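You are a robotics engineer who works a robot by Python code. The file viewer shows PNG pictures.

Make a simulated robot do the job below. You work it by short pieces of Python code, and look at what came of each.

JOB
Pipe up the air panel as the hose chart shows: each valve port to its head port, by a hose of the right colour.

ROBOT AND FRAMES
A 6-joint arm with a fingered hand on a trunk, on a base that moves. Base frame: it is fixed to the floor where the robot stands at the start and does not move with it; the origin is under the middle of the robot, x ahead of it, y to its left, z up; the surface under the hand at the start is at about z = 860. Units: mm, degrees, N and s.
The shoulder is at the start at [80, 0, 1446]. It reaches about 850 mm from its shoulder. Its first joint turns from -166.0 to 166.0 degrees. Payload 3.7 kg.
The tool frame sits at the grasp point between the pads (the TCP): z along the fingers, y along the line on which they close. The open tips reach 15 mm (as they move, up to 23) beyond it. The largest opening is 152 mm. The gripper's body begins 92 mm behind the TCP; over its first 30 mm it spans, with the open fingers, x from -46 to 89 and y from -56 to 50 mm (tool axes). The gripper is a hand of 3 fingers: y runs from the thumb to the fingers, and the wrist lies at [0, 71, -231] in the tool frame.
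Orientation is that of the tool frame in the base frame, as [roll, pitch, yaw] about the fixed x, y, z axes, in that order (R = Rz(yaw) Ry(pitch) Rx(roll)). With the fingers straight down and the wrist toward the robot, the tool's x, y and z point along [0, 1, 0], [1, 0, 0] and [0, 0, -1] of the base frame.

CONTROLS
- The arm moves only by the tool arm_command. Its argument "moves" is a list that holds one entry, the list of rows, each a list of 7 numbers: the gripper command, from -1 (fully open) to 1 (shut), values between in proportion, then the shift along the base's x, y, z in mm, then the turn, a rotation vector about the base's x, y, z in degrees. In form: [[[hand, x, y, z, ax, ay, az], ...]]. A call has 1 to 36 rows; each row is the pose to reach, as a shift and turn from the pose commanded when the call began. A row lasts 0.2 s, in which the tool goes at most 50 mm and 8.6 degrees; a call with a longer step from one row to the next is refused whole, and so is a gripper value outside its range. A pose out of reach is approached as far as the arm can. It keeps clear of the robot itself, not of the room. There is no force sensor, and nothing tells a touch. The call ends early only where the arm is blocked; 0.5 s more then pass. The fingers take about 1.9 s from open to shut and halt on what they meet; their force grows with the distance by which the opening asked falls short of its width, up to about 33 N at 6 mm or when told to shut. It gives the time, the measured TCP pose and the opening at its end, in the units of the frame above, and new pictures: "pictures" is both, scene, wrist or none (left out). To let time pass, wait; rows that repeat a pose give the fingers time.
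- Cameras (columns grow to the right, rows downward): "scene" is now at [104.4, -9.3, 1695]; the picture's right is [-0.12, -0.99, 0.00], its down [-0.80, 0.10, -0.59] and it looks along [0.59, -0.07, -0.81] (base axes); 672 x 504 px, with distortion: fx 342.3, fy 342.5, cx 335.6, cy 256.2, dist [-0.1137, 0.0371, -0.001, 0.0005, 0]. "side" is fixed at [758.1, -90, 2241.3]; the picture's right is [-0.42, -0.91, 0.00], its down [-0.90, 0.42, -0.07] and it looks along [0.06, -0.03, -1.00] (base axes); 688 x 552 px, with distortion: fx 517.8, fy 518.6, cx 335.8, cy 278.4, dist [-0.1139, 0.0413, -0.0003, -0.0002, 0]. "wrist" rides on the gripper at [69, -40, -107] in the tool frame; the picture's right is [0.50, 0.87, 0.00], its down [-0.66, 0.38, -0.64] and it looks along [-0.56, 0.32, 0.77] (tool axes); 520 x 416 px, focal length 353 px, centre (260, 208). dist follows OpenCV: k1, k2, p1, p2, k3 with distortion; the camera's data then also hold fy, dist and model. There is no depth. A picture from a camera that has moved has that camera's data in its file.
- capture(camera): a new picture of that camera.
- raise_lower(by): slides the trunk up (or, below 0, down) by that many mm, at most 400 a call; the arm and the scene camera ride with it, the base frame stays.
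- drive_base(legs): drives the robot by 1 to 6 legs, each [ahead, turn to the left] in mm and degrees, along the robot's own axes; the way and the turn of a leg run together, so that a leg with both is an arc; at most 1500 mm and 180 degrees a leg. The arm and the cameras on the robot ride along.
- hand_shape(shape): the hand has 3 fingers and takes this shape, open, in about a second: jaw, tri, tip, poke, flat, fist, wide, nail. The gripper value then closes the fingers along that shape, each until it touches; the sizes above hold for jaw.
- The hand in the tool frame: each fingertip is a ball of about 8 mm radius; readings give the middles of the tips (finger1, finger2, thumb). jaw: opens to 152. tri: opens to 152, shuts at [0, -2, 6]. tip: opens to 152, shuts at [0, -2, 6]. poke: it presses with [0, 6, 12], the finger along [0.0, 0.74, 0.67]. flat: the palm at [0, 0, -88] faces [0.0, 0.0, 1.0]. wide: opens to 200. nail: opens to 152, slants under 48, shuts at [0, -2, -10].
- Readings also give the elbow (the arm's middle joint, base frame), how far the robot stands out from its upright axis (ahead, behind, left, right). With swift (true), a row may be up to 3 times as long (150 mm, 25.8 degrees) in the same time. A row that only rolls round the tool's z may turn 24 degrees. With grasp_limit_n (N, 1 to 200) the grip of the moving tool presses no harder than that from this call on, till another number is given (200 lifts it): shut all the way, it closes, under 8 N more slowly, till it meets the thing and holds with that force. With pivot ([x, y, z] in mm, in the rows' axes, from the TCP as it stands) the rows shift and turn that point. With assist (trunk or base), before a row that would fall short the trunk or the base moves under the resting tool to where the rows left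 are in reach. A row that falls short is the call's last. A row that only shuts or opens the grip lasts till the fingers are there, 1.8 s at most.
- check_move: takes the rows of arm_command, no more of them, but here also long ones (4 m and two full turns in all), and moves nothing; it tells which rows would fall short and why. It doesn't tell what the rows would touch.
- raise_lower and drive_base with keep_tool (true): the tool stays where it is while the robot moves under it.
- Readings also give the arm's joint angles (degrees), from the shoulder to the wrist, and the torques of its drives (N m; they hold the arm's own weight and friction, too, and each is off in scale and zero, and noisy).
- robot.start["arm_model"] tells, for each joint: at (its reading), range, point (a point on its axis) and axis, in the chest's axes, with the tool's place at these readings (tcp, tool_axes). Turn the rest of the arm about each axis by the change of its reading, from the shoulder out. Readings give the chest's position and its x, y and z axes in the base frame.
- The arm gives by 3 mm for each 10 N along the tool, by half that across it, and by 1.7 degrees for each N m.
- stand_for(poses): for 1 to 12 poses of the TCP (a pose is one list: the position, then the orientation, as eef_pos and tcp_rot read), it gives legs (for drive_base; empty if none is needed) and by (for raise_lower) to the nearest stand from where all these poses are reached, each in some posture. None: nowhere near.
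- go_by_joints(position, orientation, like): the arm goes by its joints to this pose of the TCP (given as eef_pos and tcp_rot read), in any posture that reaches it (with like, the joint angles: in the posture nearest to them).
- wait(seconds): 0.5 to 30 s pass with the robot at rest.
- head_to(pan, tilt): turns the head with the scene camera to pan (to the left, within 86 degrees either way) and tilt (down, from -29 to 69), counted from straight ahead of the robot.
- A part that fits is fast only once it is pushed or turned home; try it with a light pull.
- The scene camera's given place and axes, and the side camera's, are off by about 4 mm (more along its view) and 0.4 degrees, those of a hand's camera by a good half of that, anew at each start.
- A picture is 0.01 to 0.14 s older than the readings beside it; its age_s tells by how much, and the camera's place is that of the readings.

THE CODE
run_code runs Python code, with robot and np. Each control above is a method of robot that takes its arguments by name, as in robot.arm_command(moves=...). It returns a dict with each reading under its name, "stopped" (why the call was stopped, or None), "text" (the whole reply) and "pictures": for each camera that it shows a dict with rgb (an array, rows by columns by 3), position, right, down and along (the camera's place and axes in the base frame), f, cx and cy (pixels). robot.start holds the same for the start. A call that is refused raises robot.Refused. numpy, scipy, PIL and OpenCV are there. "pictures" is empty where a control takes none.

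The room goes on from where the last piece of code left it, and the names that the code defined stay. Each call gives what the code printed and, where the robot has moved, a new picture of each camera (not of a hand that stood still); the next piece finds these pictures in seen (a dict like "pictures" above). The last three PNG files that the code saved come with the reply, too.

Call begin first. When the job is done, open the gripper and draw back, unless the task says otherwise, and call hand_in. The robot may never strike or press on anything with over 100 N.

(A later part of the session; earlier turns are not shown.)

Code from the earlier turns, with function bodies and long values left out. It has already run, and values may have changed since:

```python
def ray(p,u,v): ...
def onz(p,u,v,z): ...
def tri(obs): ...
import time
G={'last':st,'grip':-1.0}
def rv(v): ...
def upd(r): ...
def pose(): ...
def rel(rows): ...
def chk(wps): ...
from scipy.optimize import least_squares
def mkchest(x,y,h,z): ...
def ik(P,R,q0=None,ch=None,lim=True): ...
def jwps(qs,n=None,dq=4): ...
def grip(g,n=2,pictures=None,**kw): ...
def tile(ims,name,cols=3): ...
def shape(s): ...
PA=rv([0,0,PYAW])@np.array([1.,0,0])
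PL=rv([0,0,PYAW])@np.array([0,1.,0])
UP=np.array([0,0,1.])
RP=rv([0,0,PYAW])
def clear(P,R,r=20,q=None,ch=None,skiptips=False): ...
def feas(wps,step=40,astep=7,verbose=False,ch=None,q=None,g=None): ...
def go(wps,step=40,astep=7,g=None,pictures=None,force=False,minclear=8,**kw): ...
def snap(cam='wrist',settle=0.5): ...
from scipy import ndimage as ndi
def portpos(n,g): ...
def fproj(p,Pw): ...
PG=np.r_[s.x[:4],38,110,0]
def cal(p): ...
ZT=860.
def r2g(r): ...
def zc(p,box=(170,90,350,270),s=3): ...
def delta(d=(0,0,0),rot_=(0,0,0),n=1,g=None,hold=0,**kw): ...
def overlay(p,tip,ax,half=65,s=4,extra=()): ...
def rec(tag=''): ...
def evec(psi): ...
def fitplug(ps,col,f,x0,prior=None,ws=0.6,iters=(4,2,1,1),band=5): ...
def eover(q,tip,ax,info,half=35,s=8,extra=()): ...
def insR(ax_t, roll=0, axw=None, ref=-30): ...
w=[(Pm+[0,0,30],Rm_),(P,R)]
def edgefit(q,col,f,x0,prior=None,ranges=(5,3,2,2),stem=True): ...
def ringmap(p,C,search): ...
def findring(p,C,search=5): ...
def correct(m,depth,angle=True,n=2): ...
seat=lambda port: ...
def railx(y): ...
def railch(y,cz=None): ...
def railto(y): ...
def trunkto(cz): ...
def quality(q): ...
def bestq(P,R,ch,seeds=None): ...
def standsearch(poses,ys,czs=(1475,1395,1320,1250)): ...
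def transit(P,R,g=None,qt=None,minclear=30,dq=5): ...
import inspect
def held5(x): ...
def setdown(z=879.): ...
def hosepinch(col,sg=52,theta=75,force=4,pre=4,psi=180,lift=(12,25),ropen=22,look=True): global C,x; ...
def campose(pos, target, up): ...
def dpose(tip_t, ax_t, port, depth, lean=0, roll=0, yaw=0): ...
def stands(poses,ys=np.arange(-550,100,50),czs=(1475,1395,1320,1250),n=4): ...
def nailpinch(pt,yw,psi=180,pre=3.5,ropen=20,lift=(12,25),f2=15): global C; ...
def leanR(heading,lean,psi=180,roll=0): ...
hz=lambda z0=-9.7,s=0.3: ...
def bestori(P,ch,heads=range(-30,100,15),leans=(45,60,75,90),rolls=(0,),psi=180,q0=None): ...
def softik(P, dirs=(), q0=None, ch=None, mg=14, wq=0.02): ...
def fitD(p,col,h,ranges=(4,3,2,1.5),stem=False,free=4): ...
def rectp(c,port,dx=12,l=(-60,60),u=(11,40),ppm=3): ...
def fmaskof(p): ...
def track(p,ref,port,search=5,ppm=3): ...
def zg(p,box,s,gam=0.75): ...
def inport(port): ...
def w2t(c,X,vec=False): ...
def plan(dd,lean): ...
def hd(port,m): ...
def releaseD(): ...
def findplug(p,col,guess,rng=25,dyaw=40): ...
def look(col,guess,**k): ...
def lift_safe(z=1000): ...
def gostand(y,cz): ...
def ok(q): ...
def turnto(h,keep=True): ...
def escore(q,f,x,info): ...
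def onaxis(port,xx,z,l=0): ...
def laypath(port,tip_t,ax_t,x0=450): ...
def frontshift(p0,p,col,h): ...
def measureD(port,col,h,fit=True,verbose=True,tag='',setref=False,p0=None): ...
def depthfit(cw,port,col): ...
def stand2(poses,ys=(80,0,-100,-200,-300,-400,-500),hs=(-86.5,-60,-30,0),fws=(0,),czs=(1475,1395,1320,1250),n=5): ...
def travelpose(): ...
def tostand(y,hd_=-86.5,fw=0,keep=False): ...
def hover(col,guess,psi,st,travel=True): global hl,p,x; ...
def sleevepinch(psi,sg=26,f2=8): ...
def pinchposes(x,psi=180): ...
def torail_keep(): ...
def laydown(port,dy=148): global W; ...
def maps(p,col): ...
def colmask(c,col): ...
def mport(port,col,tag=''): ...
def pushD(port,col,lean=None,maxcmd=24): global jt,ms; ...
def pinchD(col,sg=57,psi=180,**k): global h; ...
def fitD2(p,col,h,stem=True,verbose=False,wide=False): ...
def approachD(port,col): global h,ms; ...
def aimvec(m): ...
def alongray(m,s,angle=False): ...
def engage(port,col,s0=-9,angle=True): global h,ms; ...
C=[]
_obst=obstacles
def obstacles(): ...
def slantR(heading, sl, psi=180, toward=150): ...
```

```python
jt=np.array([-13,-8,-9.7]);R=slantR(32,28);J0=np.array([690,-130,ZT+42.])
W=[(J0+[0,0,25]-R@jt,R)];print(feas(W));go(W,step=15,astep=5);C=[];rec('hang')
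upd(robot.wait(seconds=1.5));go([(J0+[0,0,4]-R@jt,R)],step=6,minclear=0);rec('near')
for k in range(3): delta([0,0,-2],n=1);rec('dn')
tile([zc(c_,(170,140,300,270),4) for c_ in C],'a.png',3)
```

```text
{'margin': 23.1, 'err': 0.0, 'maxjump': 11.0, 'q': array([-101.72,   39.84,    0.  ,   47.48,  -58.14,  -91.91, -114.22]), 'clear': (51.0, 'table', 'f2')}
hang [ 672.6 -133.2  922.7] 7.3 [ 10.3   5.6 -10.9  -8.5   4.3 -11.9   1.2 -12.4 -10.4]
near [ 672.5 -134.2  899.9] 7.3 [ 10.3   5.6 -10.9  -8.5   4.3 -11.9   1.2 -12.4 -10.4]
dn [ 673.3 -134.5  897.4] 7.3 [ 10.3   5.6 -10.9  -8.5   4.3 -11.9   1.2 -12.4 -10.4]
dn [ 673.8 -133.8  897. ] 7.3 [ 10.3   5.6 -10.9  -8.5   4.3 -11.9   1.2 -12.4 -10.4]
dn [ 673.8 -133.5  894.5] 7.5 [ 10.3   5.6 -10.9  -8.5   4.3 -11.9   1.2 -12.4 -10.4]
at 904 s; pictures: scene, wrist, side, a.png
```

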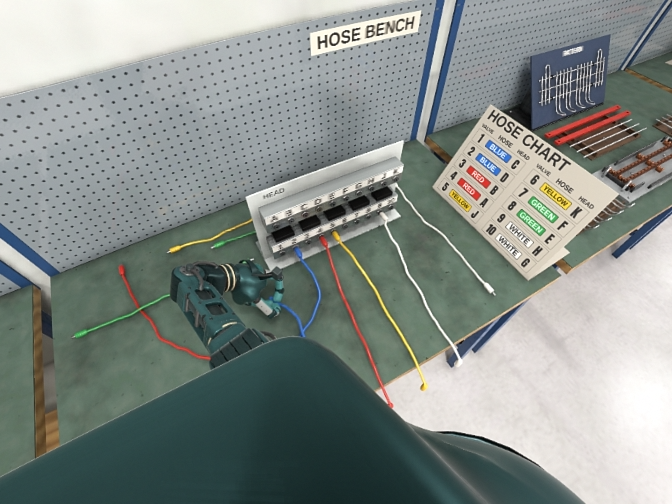

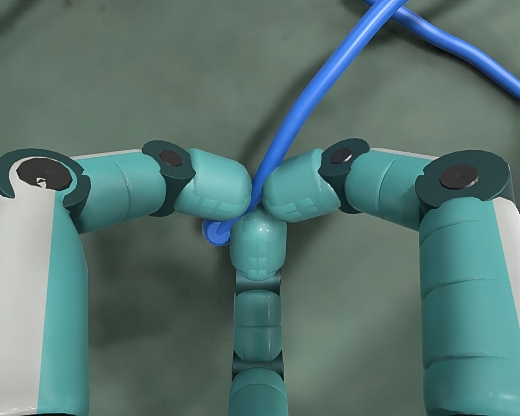

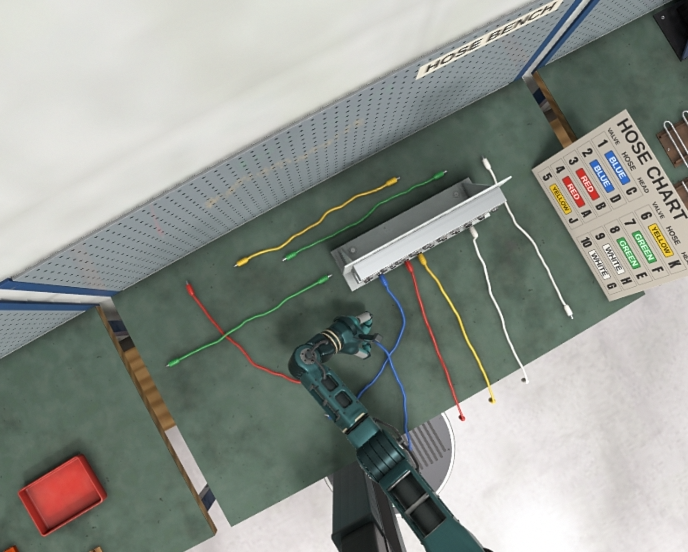

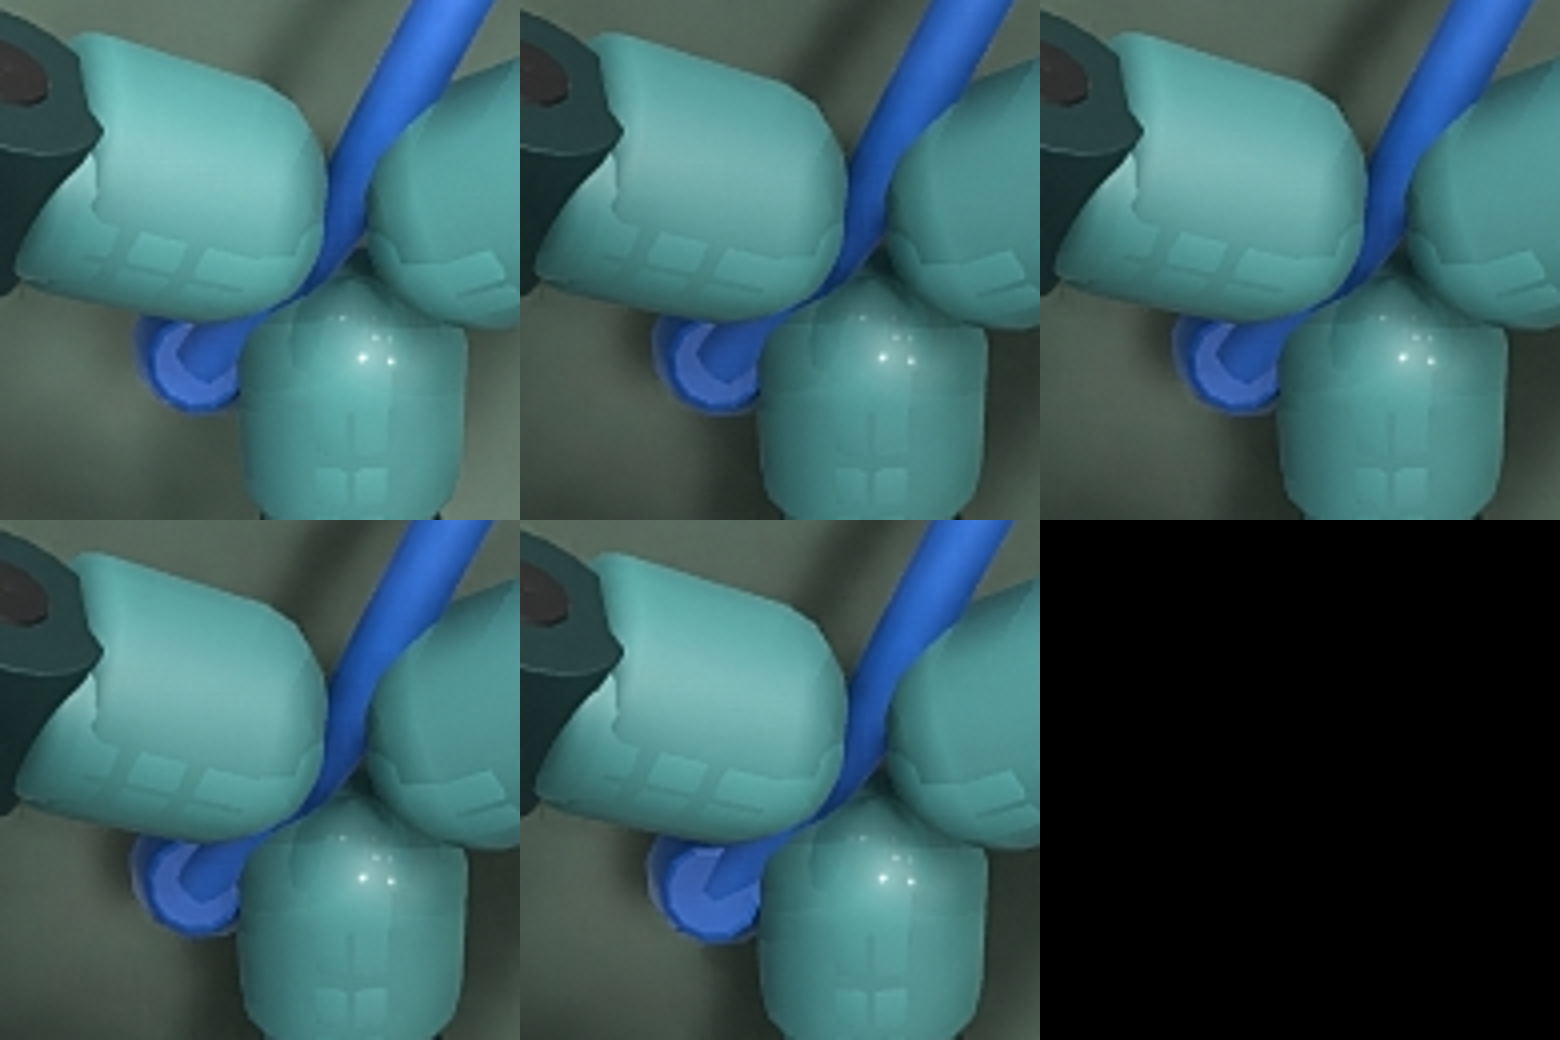

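```python
cw=cal(C[2]);Jw=onz(cw,218.8,230.5,902) if len(inspect.signature(onz).parameters)>=4 else None
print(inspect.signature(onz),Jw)
jt_=w2t(cw,np.array(Jw));print(jt_)
delta([0,0,1.7],n=1);rec('eased')
P,R=pose();dn=R.T@-UP;new=np.array([0,0,-10.])-dn*12.5;d=R@(jt_-new);print(d)
g_=r2g(19.5)
rows=[[g_,*(d*0.25),0,0,0],[g_,*(d*0.7),0,0,0],[g_,*d,0,0,0],[1,*d,0,0,0],[1,*d,0,0,0]]
upd(robot.arm_command(moves=[[list(map(float,r_)) for r_ in rows]],grasp_limit_n=8));G['grip']=1;rec('regrip')
tile([zc(c_,(170,130,350,310),3) for c_ in C[-2:]],'a.png',2)
```

```text
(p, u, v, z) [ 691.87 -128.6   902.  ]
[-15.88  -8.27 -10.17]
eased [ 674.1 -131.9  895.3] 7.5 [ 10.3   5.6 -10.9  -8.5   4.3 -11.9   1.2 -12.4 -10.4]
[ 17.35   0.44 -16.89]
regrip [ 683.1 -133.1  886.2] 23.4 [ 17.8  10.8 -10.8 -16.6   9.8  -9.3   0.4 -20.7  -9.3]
at 906 s; pictures: scene, wrist, side, a.png
```

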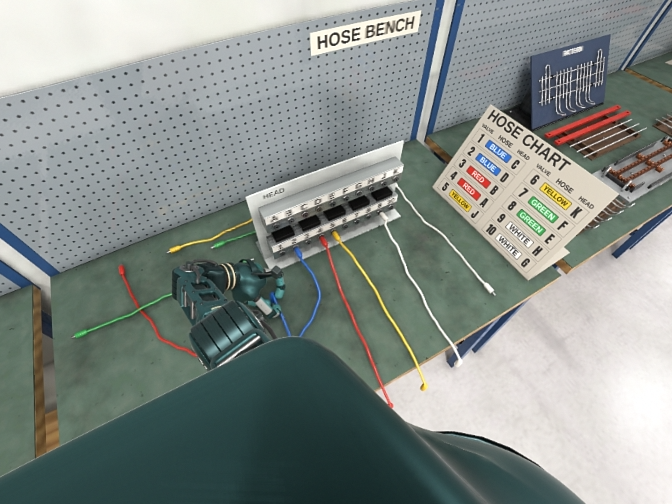

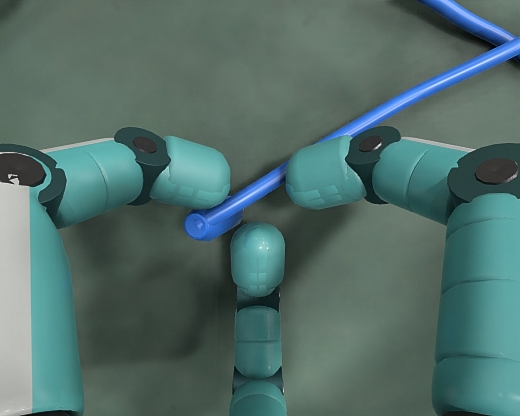

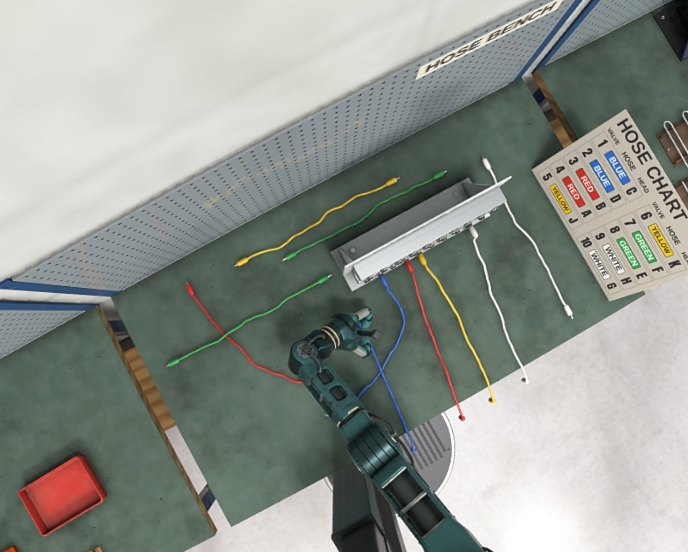

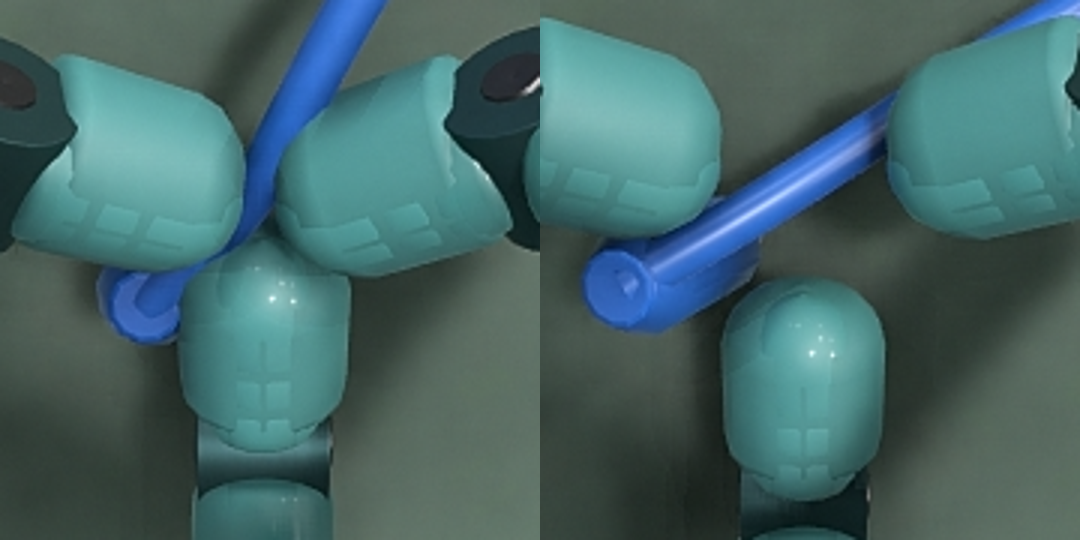

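```python
print(G['last']['joint angles'],G['last']['joint torques'],G['last']['stopped'])
cw=cal(C[-1]);tip0=np.array([691.9,-128.6,ZT+1.0])
def standing(v):
    ax=rv([v[2],v[3],0])@-UP;return np.array([v[0],v[1],ZT+1.0]),ax
o=cw['position'];rd=ray(cw,197.5,226.5);rd=rd[1] if isinstance(rd,tuple) else rd;rd=rd/np.linalg.norm(rd)
b_=(o-tip0)@rd;t=-b_-np.sqrt(b_**2-((o-tip0)@(o-tip0)-42**2));Jw=o+rd*t;ax=(tip0-Jw)/42;print(Jw,ax,w2t(cw,Jw),w2t(cw,ax,True))
v0=np.r_[tip0[:2],np.degrees(np.cross(-UP,ax))[:2]]
v,info=edgefit(cw,'blue',standing,v0,stem=False,prior=lambda v:(v[:2]-tip0[:2])/3);print(v,info['n'])
tile([eover(cw,tip0,ax,None,half=45,s=6),eover(cw,*standing(v),info,half=45,s=6)],'a.png',2)
print(chk([(pose()[0]+[10,0,-10],pose()[1])]))
```

```text
[-101.3, 51.1, 0.0, 15.9, -59.3, -81.0, -97.1] [-0.74, 14.93, 0.53, 1.92, -0.65, -0.13, 0.1] None
[ 705.41 -136.44  899.99] [-0.32  0.19 -0.93] [-11.45 -17.79 -17.28] [-0.2   0.55  0.81]
[ 695.55 -130.02   10.22   13.49] 110
would fall short: row 1 (row 1: the arm is stretched; short by 14.0 mm and 0.0 degrees; the last pose is in reach with the trunk moved by -150.0 mm; with assist the robot looks for a place from which the rows are in reach)
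fingertips at the last pose, as now bent (base frame): [[675.0, -130.0, 890.0], [703.0, -115.0, 876.0], [706.0, -146.0, 889.0]]
at 907 s; pictures: scene, wrist, side, a.png
```

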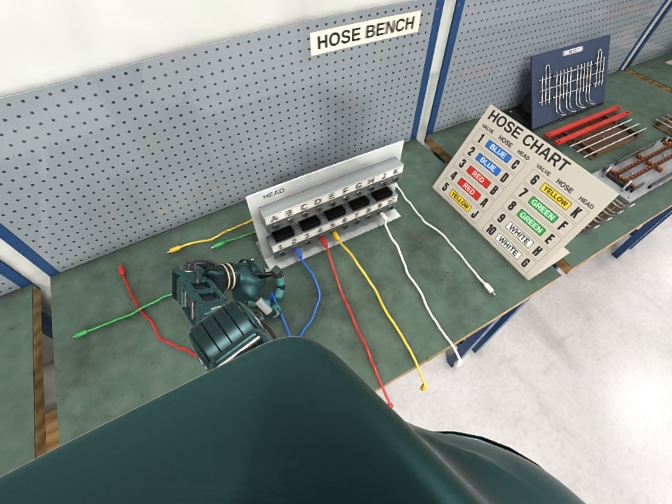

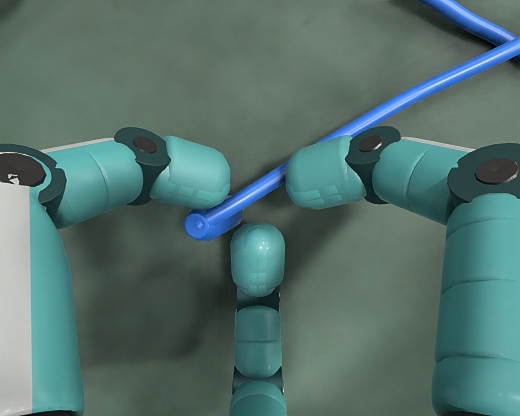

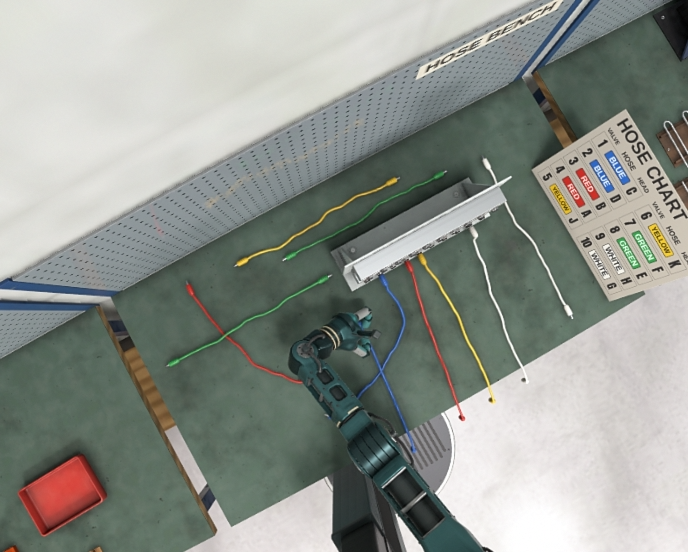

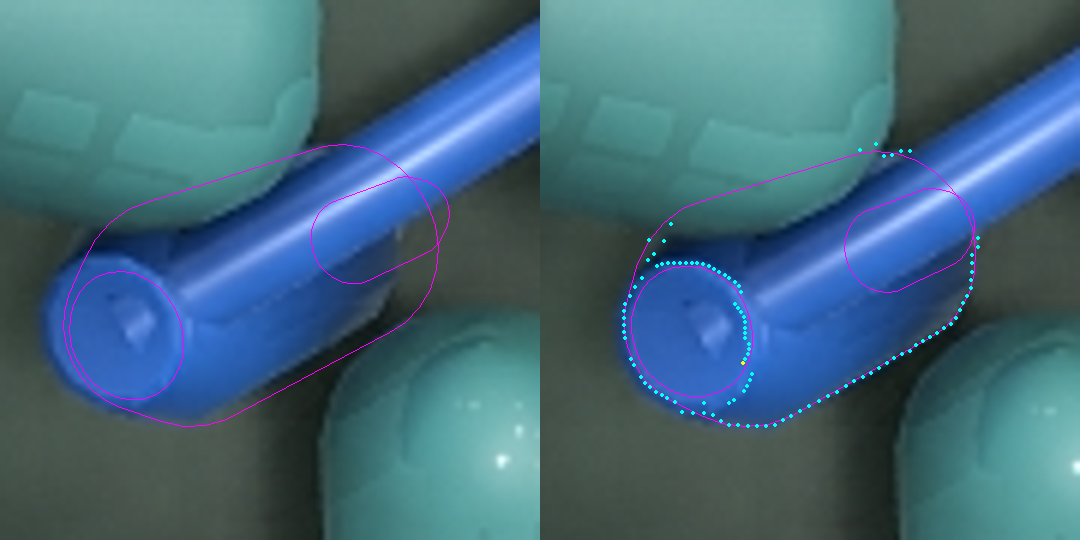

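```python
G['grip']=r2g(20)
upd(robot.raise_lower(by=-80.,keep_tool=True));C=[];rec('trunk')
P,R=pose();Pl=np.array([699,-132,890.])
R2=rv(UP*40)@R;gc=np.array([698,-132,892.]);P2=gc-R2@[0,0,-10]
print(feas([(P2,R2)]))
go([(P2,R2)],step=5,astep=5,g=r2g(22),minclear=0);rec('turned')
tile([zc(c_,(150,110,370,310),3) for c_ in C],'a.png',2)
```

```text
trunk [ 682.7 -133.8  884.9] 23.4 [ 17.8  10.8 -10.8 -16.6   9.8  -9.3   0.4 -20.7  -9.3]
{'margin': 15.6, 'err': 0.0, 'maxjump': 6.2, 'q': array([-100.65,   23.56,    0.  ,   85.76,  -45.71,  -72.1 , -156.36]), 'clear': (6.6, 'table', 'f2')}
turned [ 698.3 -137.1  884.7] 26.2 [ 18.9  12.1  -8.7 -19.   10.4  -9.8  -0.4 -21.9  -8.9]
at 912 s; pictures: scene, wrist, side, a.png
```

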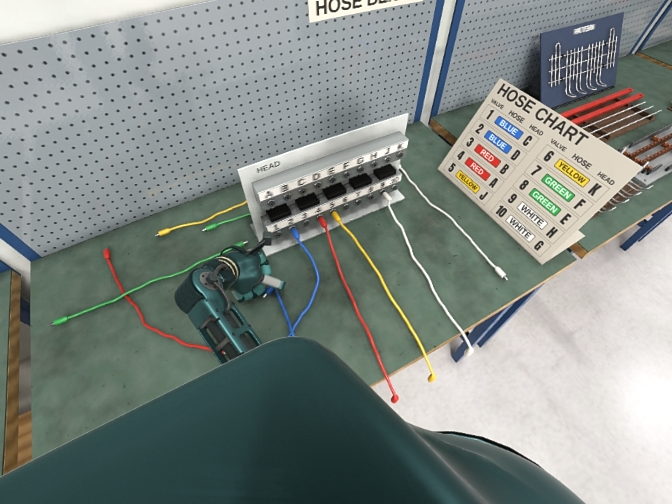

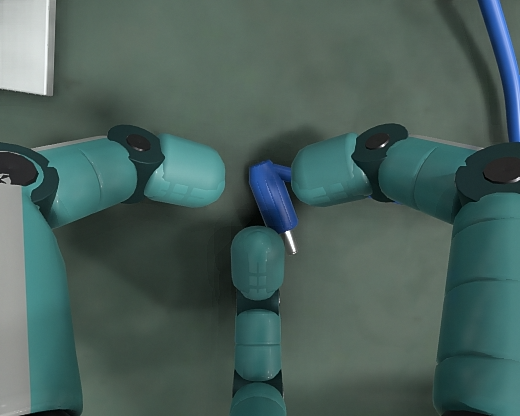

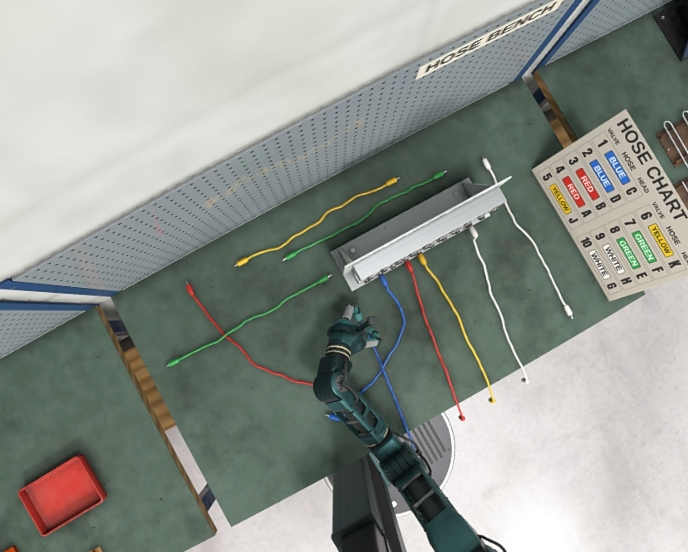

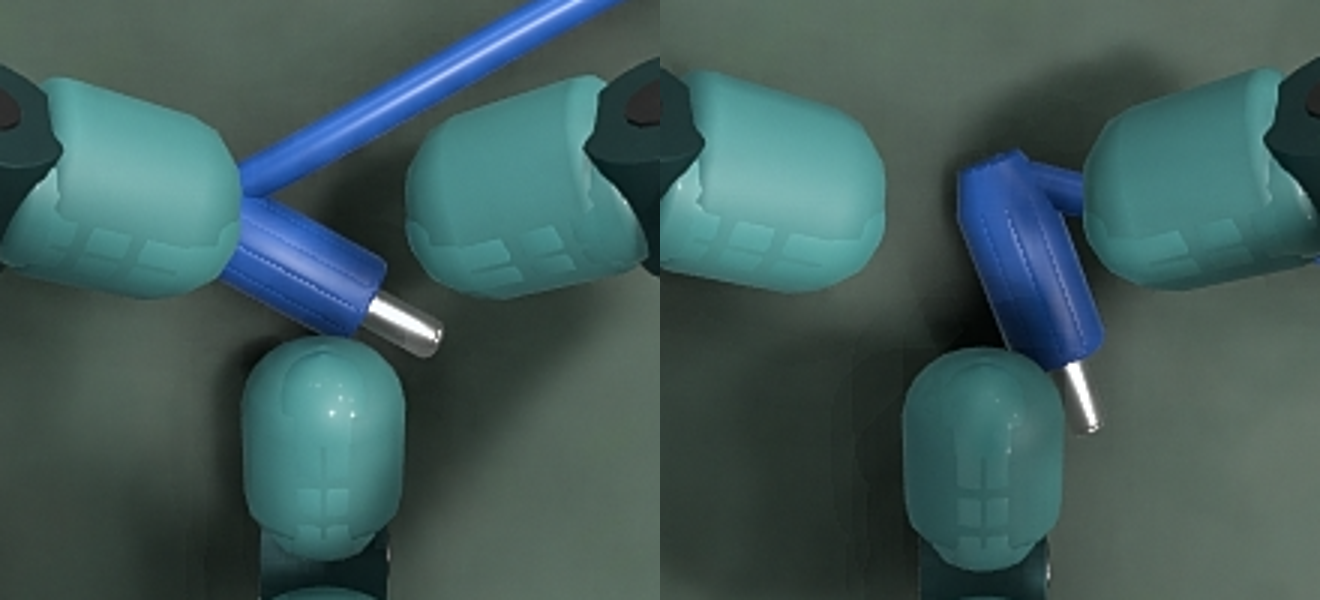

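```python
delta([0,0,70],n=3,g=r2g(25))
def edgeR(hosedir,sl=28,gap=-20):
    # plug hangs straight down; tool direction `gap` points along the hose; world-down lies `sl` degrees toward tool direction 150
    R=leanR(hosedir,0,gap);a_=R@evec(150);return rv(np.cross(UP,a_)*sl)@R
SEEDS=lambda s1:[[s1,a,0,b,c,-70,d] for a,b in ((20,80),) for c in (-50,0,50) for d in (-150,-60,60,150)]
def allq(P,R,ch,b):
    s1=-(np.degrees(np.arctan2(P[1]-b[1],P[0]-b[0]))-b[2]);out=[]
    for s_ in SEEDS(np.clip(s1,-120,120)):
        q,e_=ik(P,R,s_,ch)
        if e_<1 and not any(abs(q-o).max()<5 for o in out): out.append(q)
    return sorted(out,key=lambda q:-quality(q))
Pp=np.array([345,-170,845.]);t0=time.time()
for gap in (-20,):
  R=edgeR(3.6,28,gap);print(R[:,2])
  for bx in (-150,0,190):
    for dy in (-450,-300,0,300,450):
      for hd_ in ((0,) if bx<100 else ((0,) if dy<0 else (-86.5,))):
        b=(bx,Pp[1]+dy,hd_);o=[]
        for cz in (1475,1320):
            qs=allq(Pp,R,mkchest(*b,cz),b)
            if qs: o.append((cz,round(quality(qs[0])),qs[0].round().astype(int).tolist()))
        print(gap,b,o)
print(time.time()-t0)
```

```text
[ 0.46  0.11 -0.88]
-20 (-150, np.float64(-620.0), 0) [(1320, 27, [-51, 30, 0, 66, 5, -38, 145])]
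-20 (-150, np.float64(-470.0), 0) [(1475, 32, [-35, 16, 0, 54, 53, -21, 90]), (1320, 44, [-35, 11, 0, 96, 21, -52, 128])]
-20 (-150, np.float64(-170.0), 0) [(1475, 41, [17, 5, 0, 69, 62, -66, 56]), (1320, 30, [17, 2, 0, 106, 54, -85, 87])]
-20 (-150, np.float64(130.0), 0) [(1320, 10, [53, 36, 0, 55, 57, -105, 53])]
-20 (-150, np.float64(280.0), 0) []
-20 (0, np.float64(-620.0), 0) [(1475, 26, [-68, 22, 0, 43, -56, -14, -146]), (1320, 3, [-68, 15, 0, 89, -16, -48, 169])]
-20 (0, np.float64(-470.0), 0) [(1475, 18, [-55, -4, 0, 80, -2, -17, 154]), (1320, 20, [-55, -7, 0, 116, -1, -51, 152])]
-20 (0, np.float64(-170.0), 0) [(1475, 36, [33, -18, 0, 91, 60, -79, 49]), (1320, 18, [33, -21, 0, 128, 59, -97, 77])]
-20 (0, np.float64(130.0), 0) []
-20 (0, np.float64(280.0), 0) []
-20 (190, np.float64(-620.0), 0) [(1475, 31, [-97, 16, 0, 53, -65, -40, -124]), (1320, 10, [-97, 11, 0, 95, -40, -63, -162])]
-20 (190, np.float64(-470.0), 0) [(1475, 26, [-102, -11, 0, 86, -60, -47, -128]), (1320, 13, [-102, -14, 0, 123, -43, -68, -159])]
-20 (190, np.float64(-170.0), -86.5) [(1475, 28, [-63, -38, 0, 100, 65, -66, 42]), (1320, 9, [-63, -48, 0, 138, 58, -80, 68])]
-20 (190, np.float64(130.0), -86.5) []
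-20 (190, np.float64(280.0), -86.5) []
17.044963121414185
at 913 s; pictures: scene, wrist, side
```

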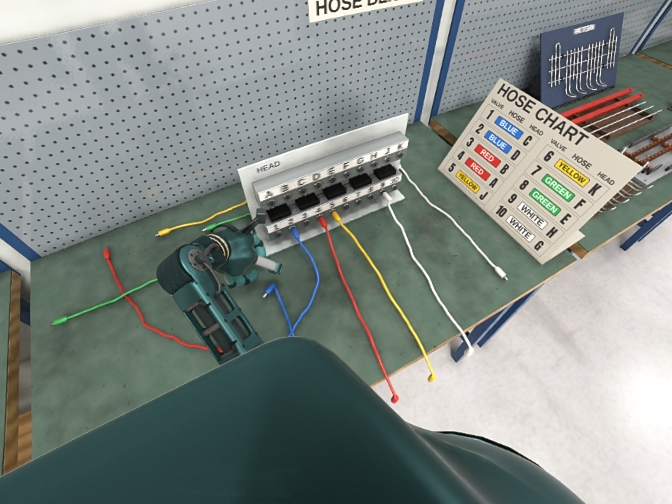

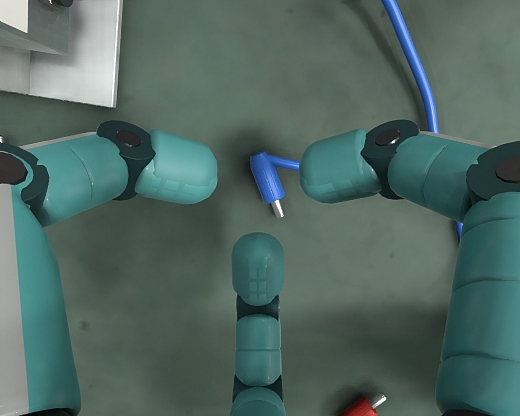

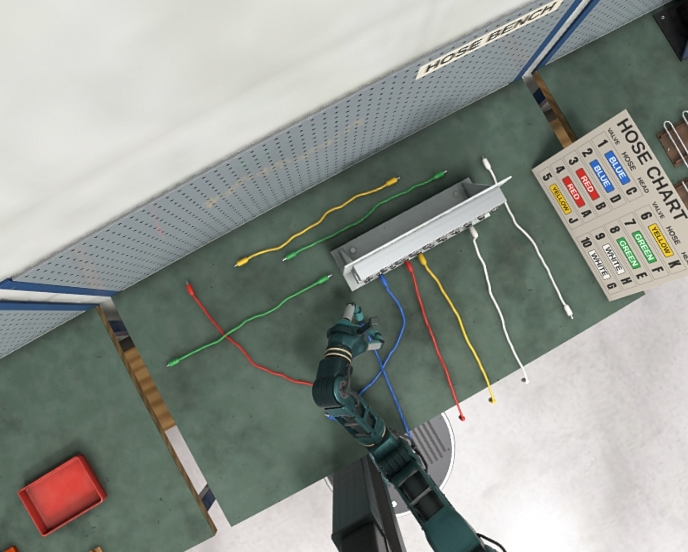

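```python
travelpose();shape('jaw');grip(r2g(30),2,grasp_limit_n=200);railto(-170)
ps=snap('side',0);tile([zc(ps,(370,390,470,490),6)],'b.png',1)
```

```text
at 923 s; pictures: scene, wrist, side, b.png
```

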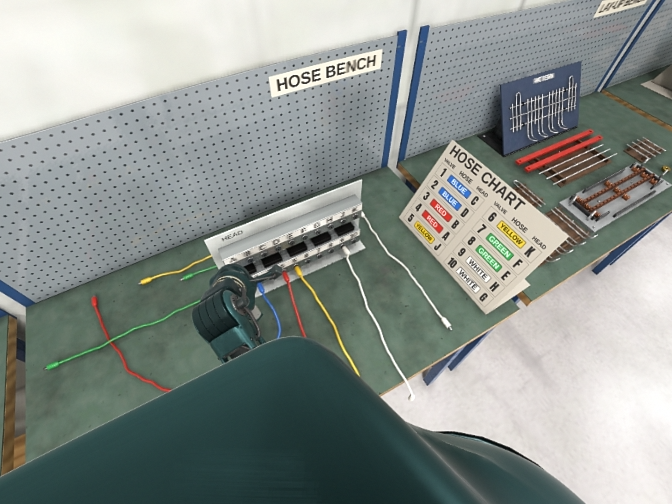

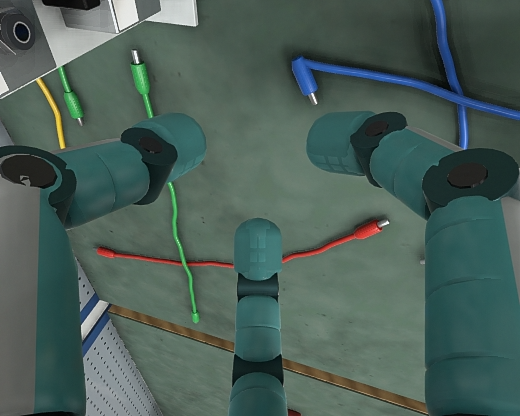

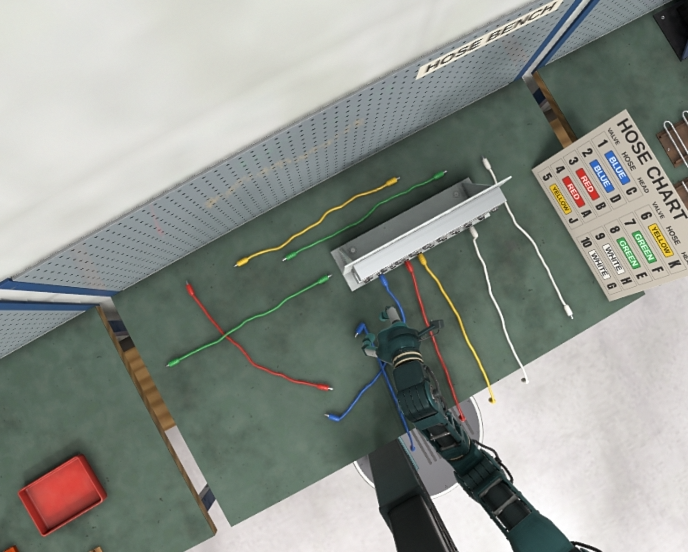

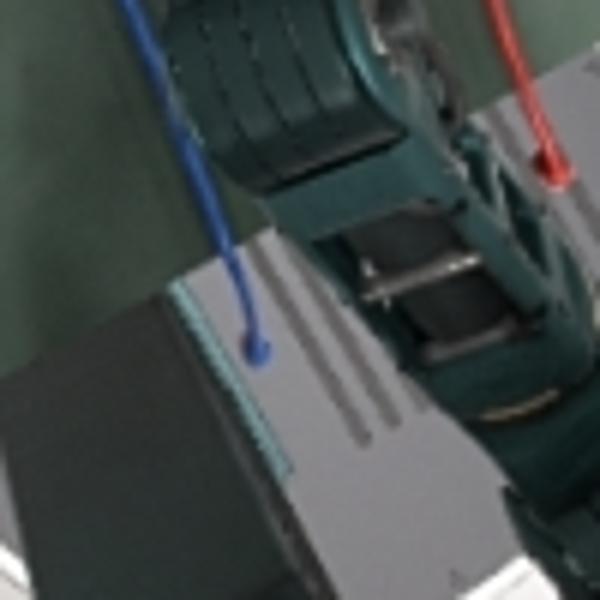

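```python
def sidept(u,v,z=852,p_=None): return np.array(onz(p_ or ps,u,v,z))
Jp=sidept(413,448.7);E1=sidept(406.5,430,860);hdir=np.degrees(np.arctan2(*(E1-Jp)[[1,0]]));print(Jp,E1,hdir)
def edgehover(Jp,hdir,sl=28,gap=-20,up=55):
    R=edgeR(hdir,sl,gap);P=Jp+[0,0,-12+up]-R@[0,0,6.]
    q,e=ik(P,R,[-63,-38,0,100,65,-66,42]);assert e<1;return P,R,q
P,R,q=edgehover(Jp,hdir);print(q)
qm=np.array([-70,-10,0,112,20,-72,-30.]);w=jwps([qm,q],dq=6);print(feas(w,45,8))
print(robot.check_move(moves=[rel([(G['grip'],)+w_ for w_ in w[::2]])])['text'] if False else '')
go(w,step=45,astep=8,minclear=20);C=[];rec()
```

```text
[ 340.98 -123.56  852.  ] [ 395.95 -128.65  860.  ] -5.295578534273263
Traceback (most recent call last):
  File "code173", line 7, in <module>
    P,R,q=edgehover(Jp,hdir);print(q)
          ~~~~~~~~~^^^^^^^^^
  File "code173", line 6, in edgehover
    q,e=ik(P,R,[-63,-38,0,100,65,-66,42]);assert e<1;return P,R,q
                                                 ^^^
AssertionError
at 923 s; pictures: none, as the robot has not moved
```

```python
def chuckposes(Jp,hdir,port,sl=28,gap=-20,roll=0):
    R=edgeR(hdir,sl,gap);P=Jp+[0,0,-12]-R@[0,0,6.];ax_t=R.T@-UP;tip_t=np.array([0,0,6.])+ax_t*30;Ri=insR(ax_t,roll)
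    return [(P+[0,0,60],R),(P,R)]+[(portpos(port,PG)+PA*d_-Ri@tip_t,Ri) for d_ in (-60,11)]
for port,J_ in (('1',Jp),('A',np.array([362,-303,855.])),('H',np.array([380,-490,855.]))):
  pp=chuckposes(J_,0,port,roll=-20)
  for bx in (0,80):
    for dy in (-200,-100,0,100):
        b=(bx,J_[1]+dy,-86.5);o=[]
        for cz in (1475,1395):
            ch=mkchest(*b,cz);s1=-(np.degrees(np.arctan2(J_[1]-b[1],J_[0]-b[0]))-b[2])
            q1,e1=ik(*pp[0],[s1+20,-10,0,90,50,-70,60],ch);q2,e2=ik(*pp[1],q1,ch);q3,e3=ik(*pp[2],[-85,10,0,90,-40,-55,-30],ch);q4,e4=ik(*pp[3],q3,ch)
            o.append([round(quality(q_)) if e_<1 else None for q_,e_ in ((q1,e1),(q2,e2),(q3,e3),(q4,e4))])
        print(port,bx,dy,o,q2.round(),q4.round())
```

```text
1 0 -200 [[None, None, None, None], [None, None, None, None]] [-128.   -2.    0.   96.   11.  -36.  138.] [-114.   58.    0.    5.  -64.  -61.    3.]
1 0 -100 [[17, 17, None, None], [17, 17, None, None]] [-111.  -12.    0.  105.   34.  -43.  111.] [-105.   58.    0.    2.  -70.  -53.    4.]
1 0 0 [[43, 43, None, None], [27, 39, None, None]] [-85. -15.   0. 108.  51. -60.  86.] [-96.  57.   0.   2. -75. -45.   4.]
1 0 100 [[36, 43, None, None], [26, 34, None, None]] [-59. -11.   0. 104.  57. -81.  70.] [-86.  57.   0.   2. -79. -36.   2.]
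1 80 -200 [[None, None, None, None], [None, None, None, None]] [-128.  -13.    0.  106.  -11.  -35.  164.] [-118.   53.    0.   10.  -68.  -68.    8.]
1 80 -100 [[5, 5, None, None], [5, 5, 16, None]] [-123.  -23.    0.  113.   22.  -34.  126.] [-109.   48.    0.   17.  -71.  -63.    4.]
1 80 0 [[36, 41, None, None], [17, 31, 29, None]] [-84. -29.   0. 116.  54. -58.  80.] [-98.  53.   0.   2. -82. -53.  14.]
1 80 100 [[27, 33, 11, None], [18, 24, 38, 10]] [-47. -22.   0. 113.  58. -91.  61.] [-86.  46.   0.  17. -81. -46.   2.]
A 0 -200 [[1, 1, None, None], [1, 1, None, None]] [-127.    0.    0.   93.   15.  -37.  134.] [-126.   64.    0.   17.  -56.  -80.   -6.]
A 0 -100 [[19, 19, None, None], [19, 19, None, None]] [-109.   -9.    0.  103.   35.  -45.  109.] [-119.   64.    0.   12.  -63.  -71.   -4.]
A 0 0 [[43, 43, None, None], [29, 42, None, None]] [-85. -12.   0. 105.  50. -61.  87.] [-112.   64.    0.   10.  -66.  -67.   -5.]
A 0 100 [[37, 44, None, None], [28, 35, 22, None]] [-62.  -8.   0. 102.  57. -80.  72.] [-104.   60.    0.   17.  -66.  -62.  -10.]
A 80 -200 [[None, None, None, None], [None, None, None, None]] [-128.  -10.    0.  104.   -4.  -36.  156.] [-128.   59.    0.   25.  -60.  -88.   -5.]
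A 80 -100 [[9, 9, None, None], [9, 9, None, None]] [-119.  -21.    0.  112.   26.  -37.  121.] [-124.   57.    0.   24.  -63.  -83.   -6.]
A 80 0 [[37, 44, 8, None], [19, 32, 8, None]] [-84. -25.   0. 115.  52. -59.  83.] [-116.   65.    0.    2.  -70.  -72.    5.]
A 80 100 [[29, 36, 19, None], [20, 27, 19, 21]] [-51. -20.   0. 111.  58. -88.  65.] [-107.   43.    0.   50.  -64.  -74.  -23.]
H 0 -200 [[3, 3, None, None], [3, 3, None, None]] [-125.    3.    0.   91.   18.  -37.  130.] [-120.   65.    0.   11.  -61.  -71.   -5.]
H 0 -100 [[20, 20, None, None], [20, 20, None, None]] [-108.   -6.    0.  100.   36.  -46.  108.] [-113.   65.    0.    9.  -64.  -67.   -5.]
H 0 0 [[43, 43, None, None], [32, 43, 15, None]] [-85.  -9.   0. 103.  50. -61.  87.] [-105.   57.    0.   24.  -63.  -64.  -15.]
H 0 100 [[39, 46, None, None], [29, 36, 29, None]] [-63.  -5.   0.  99.  57. -79.  73.] [-96.  59.   0.  18. -66. -55. -15.]
H 80 -200 [[None, None, None, None], [None, None, None, None]] [-128.   -8.    0.  102.    2.  -36.  150.] [-125.   59.    0.   22.  -62.  -83.   -6.]
H 80 -100 [[12, 12, None, None], [12, 12, 7, None]] [-116.  -18.    0.  110.   29.  -39.  117.] [-117.   59.    0.   17.  -66.  -76.   -4.]
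H 80 0 [[39, 43, 17, None], [21, 34, 17, 20]] [-85. -22.   0. 113.  52. -60.  84.] [-108.   51.    0.   33.  -66.  -72.  -14.]
H 80 100 [[32, 38, 29, None], [22, 29, 29, 30]] [-54. -17.   0. 110.  58. -86.  67.] [-98.  41.   0.  53. -61. -67. -28.]
at 923 s; pictures: none, as the robot has not moved
```

```python
for port,J_ in (('1',Jp),('A',np.array([362,-303,855.]))):
  pp=chuckposes(J_,0,port,roll=-20)
  for bx in (140,200):
    for dy in (0,40,80):
        b=(bx,J_[1]+dy,-86.5);o=[]
        for cz in (1475,1395,1320):
            ch=mkchest(*b,cz);s1=-(np.degrees(np.arctan2(J_[1]-b[1],J_[0]-b[0]))-b[2])
            q1,e1=ik(*pp[0],[s1+20,-30,0,110,55,-70,60],ch);q2,e2=ik(*pp[1],q1,ch);q3,e3=ik(*pp[2],[-85,10,0,90,-40,-55,-30],ch);q4,e4=ik(*pp[3],q3,ch)
            o.append([round(quality(q_)) if e_<1 else None for q_,e_ in ((q1,e1),(q2,e2),(q3,e3),(q4,e4))])
            if cz==1475: qq=q2
        print(port,bx,dy,o,qq.round())
```

```text
1 140 0 [[28, 33, 27, None], [13, 27, 27, 28], [None, 10, 27, 28]] [-82. -33.   0.  99.  68. -49.  56.]
1 140 40 [[30, 35, 33, None], [14, 28, 33, 34], [None, 11, 33, 34]] [-52. -31.   0.  99.  62. -74.  44.]
1 140 80 [[19, 25, 33, None], [10, 16, 39, 36], [0, 8, 39, 39]] [-34. -27.   0.  97.  56. -90.  38.]
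1 200 0 [[19, 25, 24, 26], [12, 18, 24, 26], [None, 8, 24, 26]] [-48. -41.   0. 101.  62. -74.  35.]
1 200 40 [[0, 8, 31, 30], [None, None, 31, 32], [None, None, 31, 32]] [  -5.  -36.    0.  100.   41. -107.   15.]
1 200 80 [[None, 3, 39, 31], [None, None, 39, 38], [None, None, 38, 38]] [  -1.  -31.    0.   98.   39. -112.   15.]
A 140 0 [[32, 35, 4, None], [14, 27, 4, 8], [None, 11, 4, 8]] [-83. -31.   0.  99.  66. -49.  60.]
A 140 40 [[33, 37, 8, 12], [15, 28, 8, 12], [None, 11, 8, 12]] [-59. -29.   0.  98.  63. -70.  49.]
A 140 80 [[24, 30, 13, 17], [15, 22, 13, 17], [1, 13, 13, 17]] [-42. -25.   0.  97.  58. -85.  43.]
A 200 0 [[22, 27, None, 4], [11, 21, None, 4], [None, 8, None, 4]] [-76. -39.   0. 101.  70. -53.  49.]
A 200 40 [[16, 23, 3, 8], [8, 14, 3, 8], [None, 6, 3, 8]] [-28. -36.   0. 101.  53. -92.  30.]
A 200 80 [[3, 11, 8, 13], [None, 1, 8, 13], [None, None, 8, 13]] [ -14.  -30.    0.   99.   47. -104.   25.]
at 923 s; pictures: none, as the robot has not moved
```

```python
def baseto(x_,y_,hf=-86.5,keep=False):
    bx,by,h0=G['last']['robot x, y, heading'];d=np.array([x_-bx,y_-by]);L=np.linalg.norm(d)
    if L>12:
        hd_=np.degrees(np.arctan2(d[1],d[0]));c=[((a+180)%360-180,l) for a,l in ((hd_,L),(hd_+180,-L))];hd_,L=min(c,key=lambda z:abs(z[0]+60))
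        legs=[[0,float(hd_-h0)],[float(L),0]] if abs(hd_-h0)>1.5 else [[float(L),0]]
        r=upd(robot.drive_base(legs=legs,keep_tool=keep))
        if r['stopped']: raise Exception(r['stopped'])
    turnto(hf,keep);print('base',G['last']['robot x, y, heading'])
print(G['railx'],pose()[0]);G['railx']=135
baseto(railx(-95),-95)
P,R,q=edgehover(Jp,hdir);print(q)
qm=np.array([-70,-10,0,112,20,-72,-30.]);w=jwps([qm,q],dq=6);print(feas(w,45,8))
go(w,step=45,astep=8,minclear=20);C=[];rec()
```

```text
192.0 [ 671.  -172.8 1061.5]
base [137.4, -93.8, -86.7]
[-65.92 -37.65   0.   114.45  60.92 -63.07  62.2 ]
{'margin': 28.4, 'err': 0.0, 'maxjump': 5.8, 'q': array([-65.93, -37.65,   0.  , 114.45,  60.92, -63.07,  62.21]), 'clear': (30.6, 'table', 'f2tip')}
 [ 337.7 -124.1  901.2] 44.1 [ 26.8  14.3   6.6 -26.7  14.5   6.1   0.  -31.1   5.5]
at 940 s; pictures: scene, wrist, side
```

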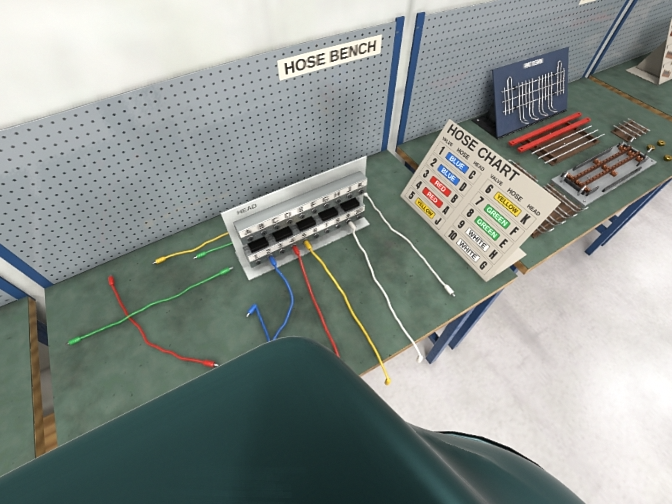

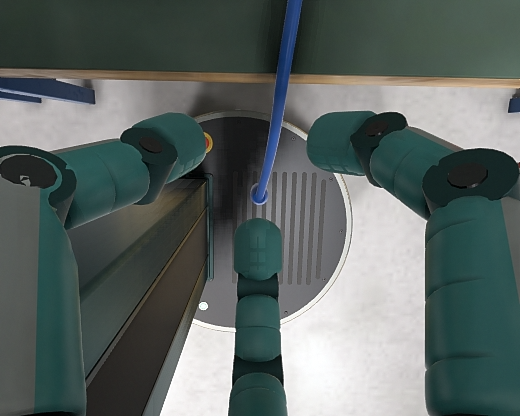

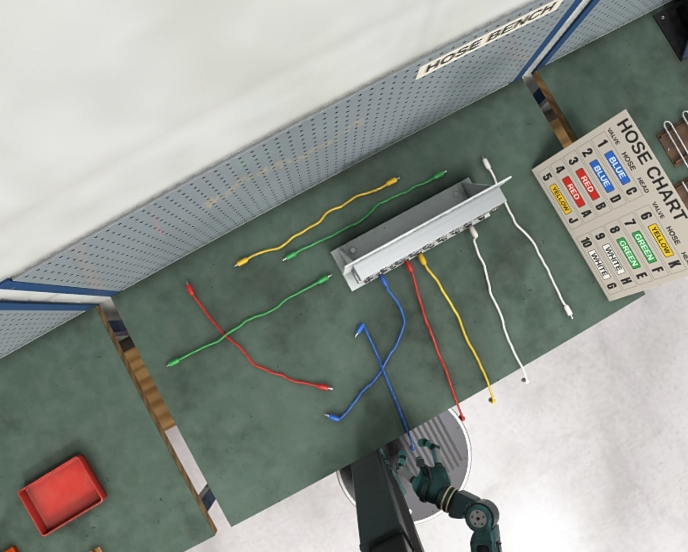

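```python
pa=cal(C[-1]);go([(pose()[0]+[-15,-45,0],None)],step=15);pb=cal(snap());
def hanging(v): return np.array([v[0],v[1],v[2]-42]),-UP
tile([zc(p_,(200,130,320,250),5) for p_ in (pa,pb)],'a.png',2)
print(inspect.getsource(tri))
```

```text
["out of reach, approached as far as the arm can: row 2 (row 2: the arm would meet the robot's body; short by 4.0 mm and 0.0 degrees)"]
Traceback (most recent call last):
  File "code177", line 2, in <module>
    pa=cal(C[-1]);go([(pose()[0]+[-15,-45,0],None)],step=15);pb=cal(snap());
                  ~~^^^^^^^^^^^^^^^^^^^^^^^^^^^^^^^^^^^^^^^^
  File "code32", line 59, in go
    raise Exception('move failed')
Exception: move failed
at 940 s; pictures: scene, wrist, side
```

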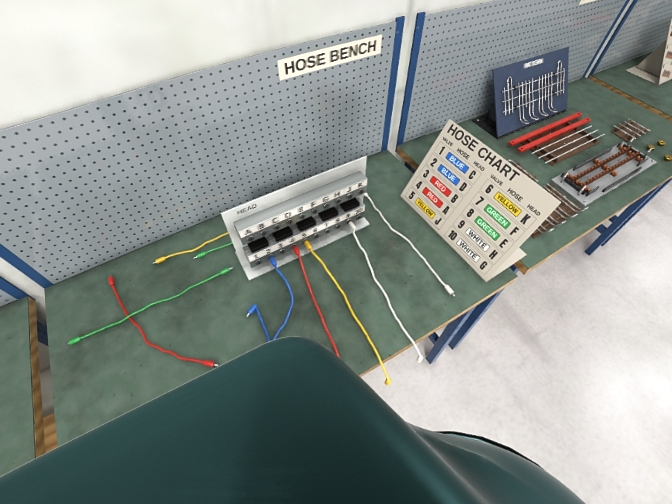

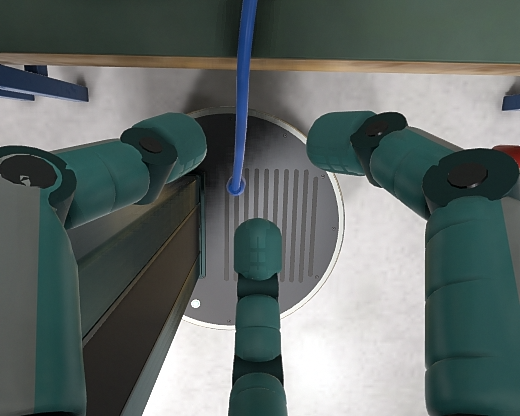

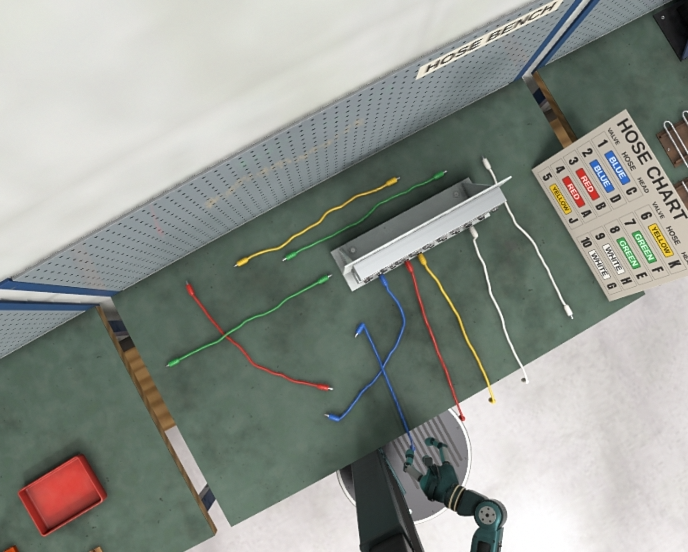

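```python
print(G['last']['joint angles'],pose()[0]);pb=cal(snap())
go([(pa['P']+[15,5,10],None)],step=15);pc_=cal(snap());print(G['last']['joint angles'])
def hanging(v): return np.array([v[0],v[1],v[2]-42]),-UP
def endblob(p,col,guess_uv,win=45):
    L=maps(p,col)[0]>0.45;u,v=np.round(guess_uv).astype(int);M=np.zeros_like(L);M[max(v-win,0):v+win,max(u-win,0):u+win]=True;L&=M
    dt=ndi.distance_transform_edt(L);j,i=np.unravel_index(ndi.gaussian_filter(dt,1).argmax(),dt.shape);return np.array([i,j],float),dt[j,i]
obs=[endblob(p_,'blue',g_) for p_,g_ in ((pa,(260,195)),(pb,(236,185)),(pc_,(262,205)))];print(obs)
def tri_(ps_,uvs,X0):
    s=least_squares(lambda X:np.concatenate([fproj(p_,X[None])[0]-uv for p_,uv in zip(ps_,uvs)]),X0);return s.x,s.fun
X,f_=tri_([pa,pb,pc_],[o[0] for o in obs],Jp);print(X,f_)
v,rms,_=fitplug([pa,pb,pc_],'blue',hanging,X+[0,0,8],ws=0,iters=(2,1,1));print(v,rms)
tile([overlay(p_,*hanging(v),half=40,s=5) for p_ in (pa,pb,pc_)],'a.png',3)
```

```text
[-50.0, -37.2, 0.0, 114.8, 59.6, -77.1, 54.9] [ 332.9 -142.1  901.3]
[-72.9, -36.4, 0.0, 116.9, 58.3, -59.1, 70.0]
[(array([259., 195.]), np.float64(7.810249675906654)), (array([236., 185.]), np.float64(8.0)), (array([263., 211.]), np.float64(7.615773105863909))]
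[ 315.01 -125.77  771.79] [-0.41  0.4  -0.33  0.2   0.78 -0.63]
[ 314.86 -125.77  772.61] 0.3090213744825464
at 942 s; pictures: scene, wrist, side, a.png
```

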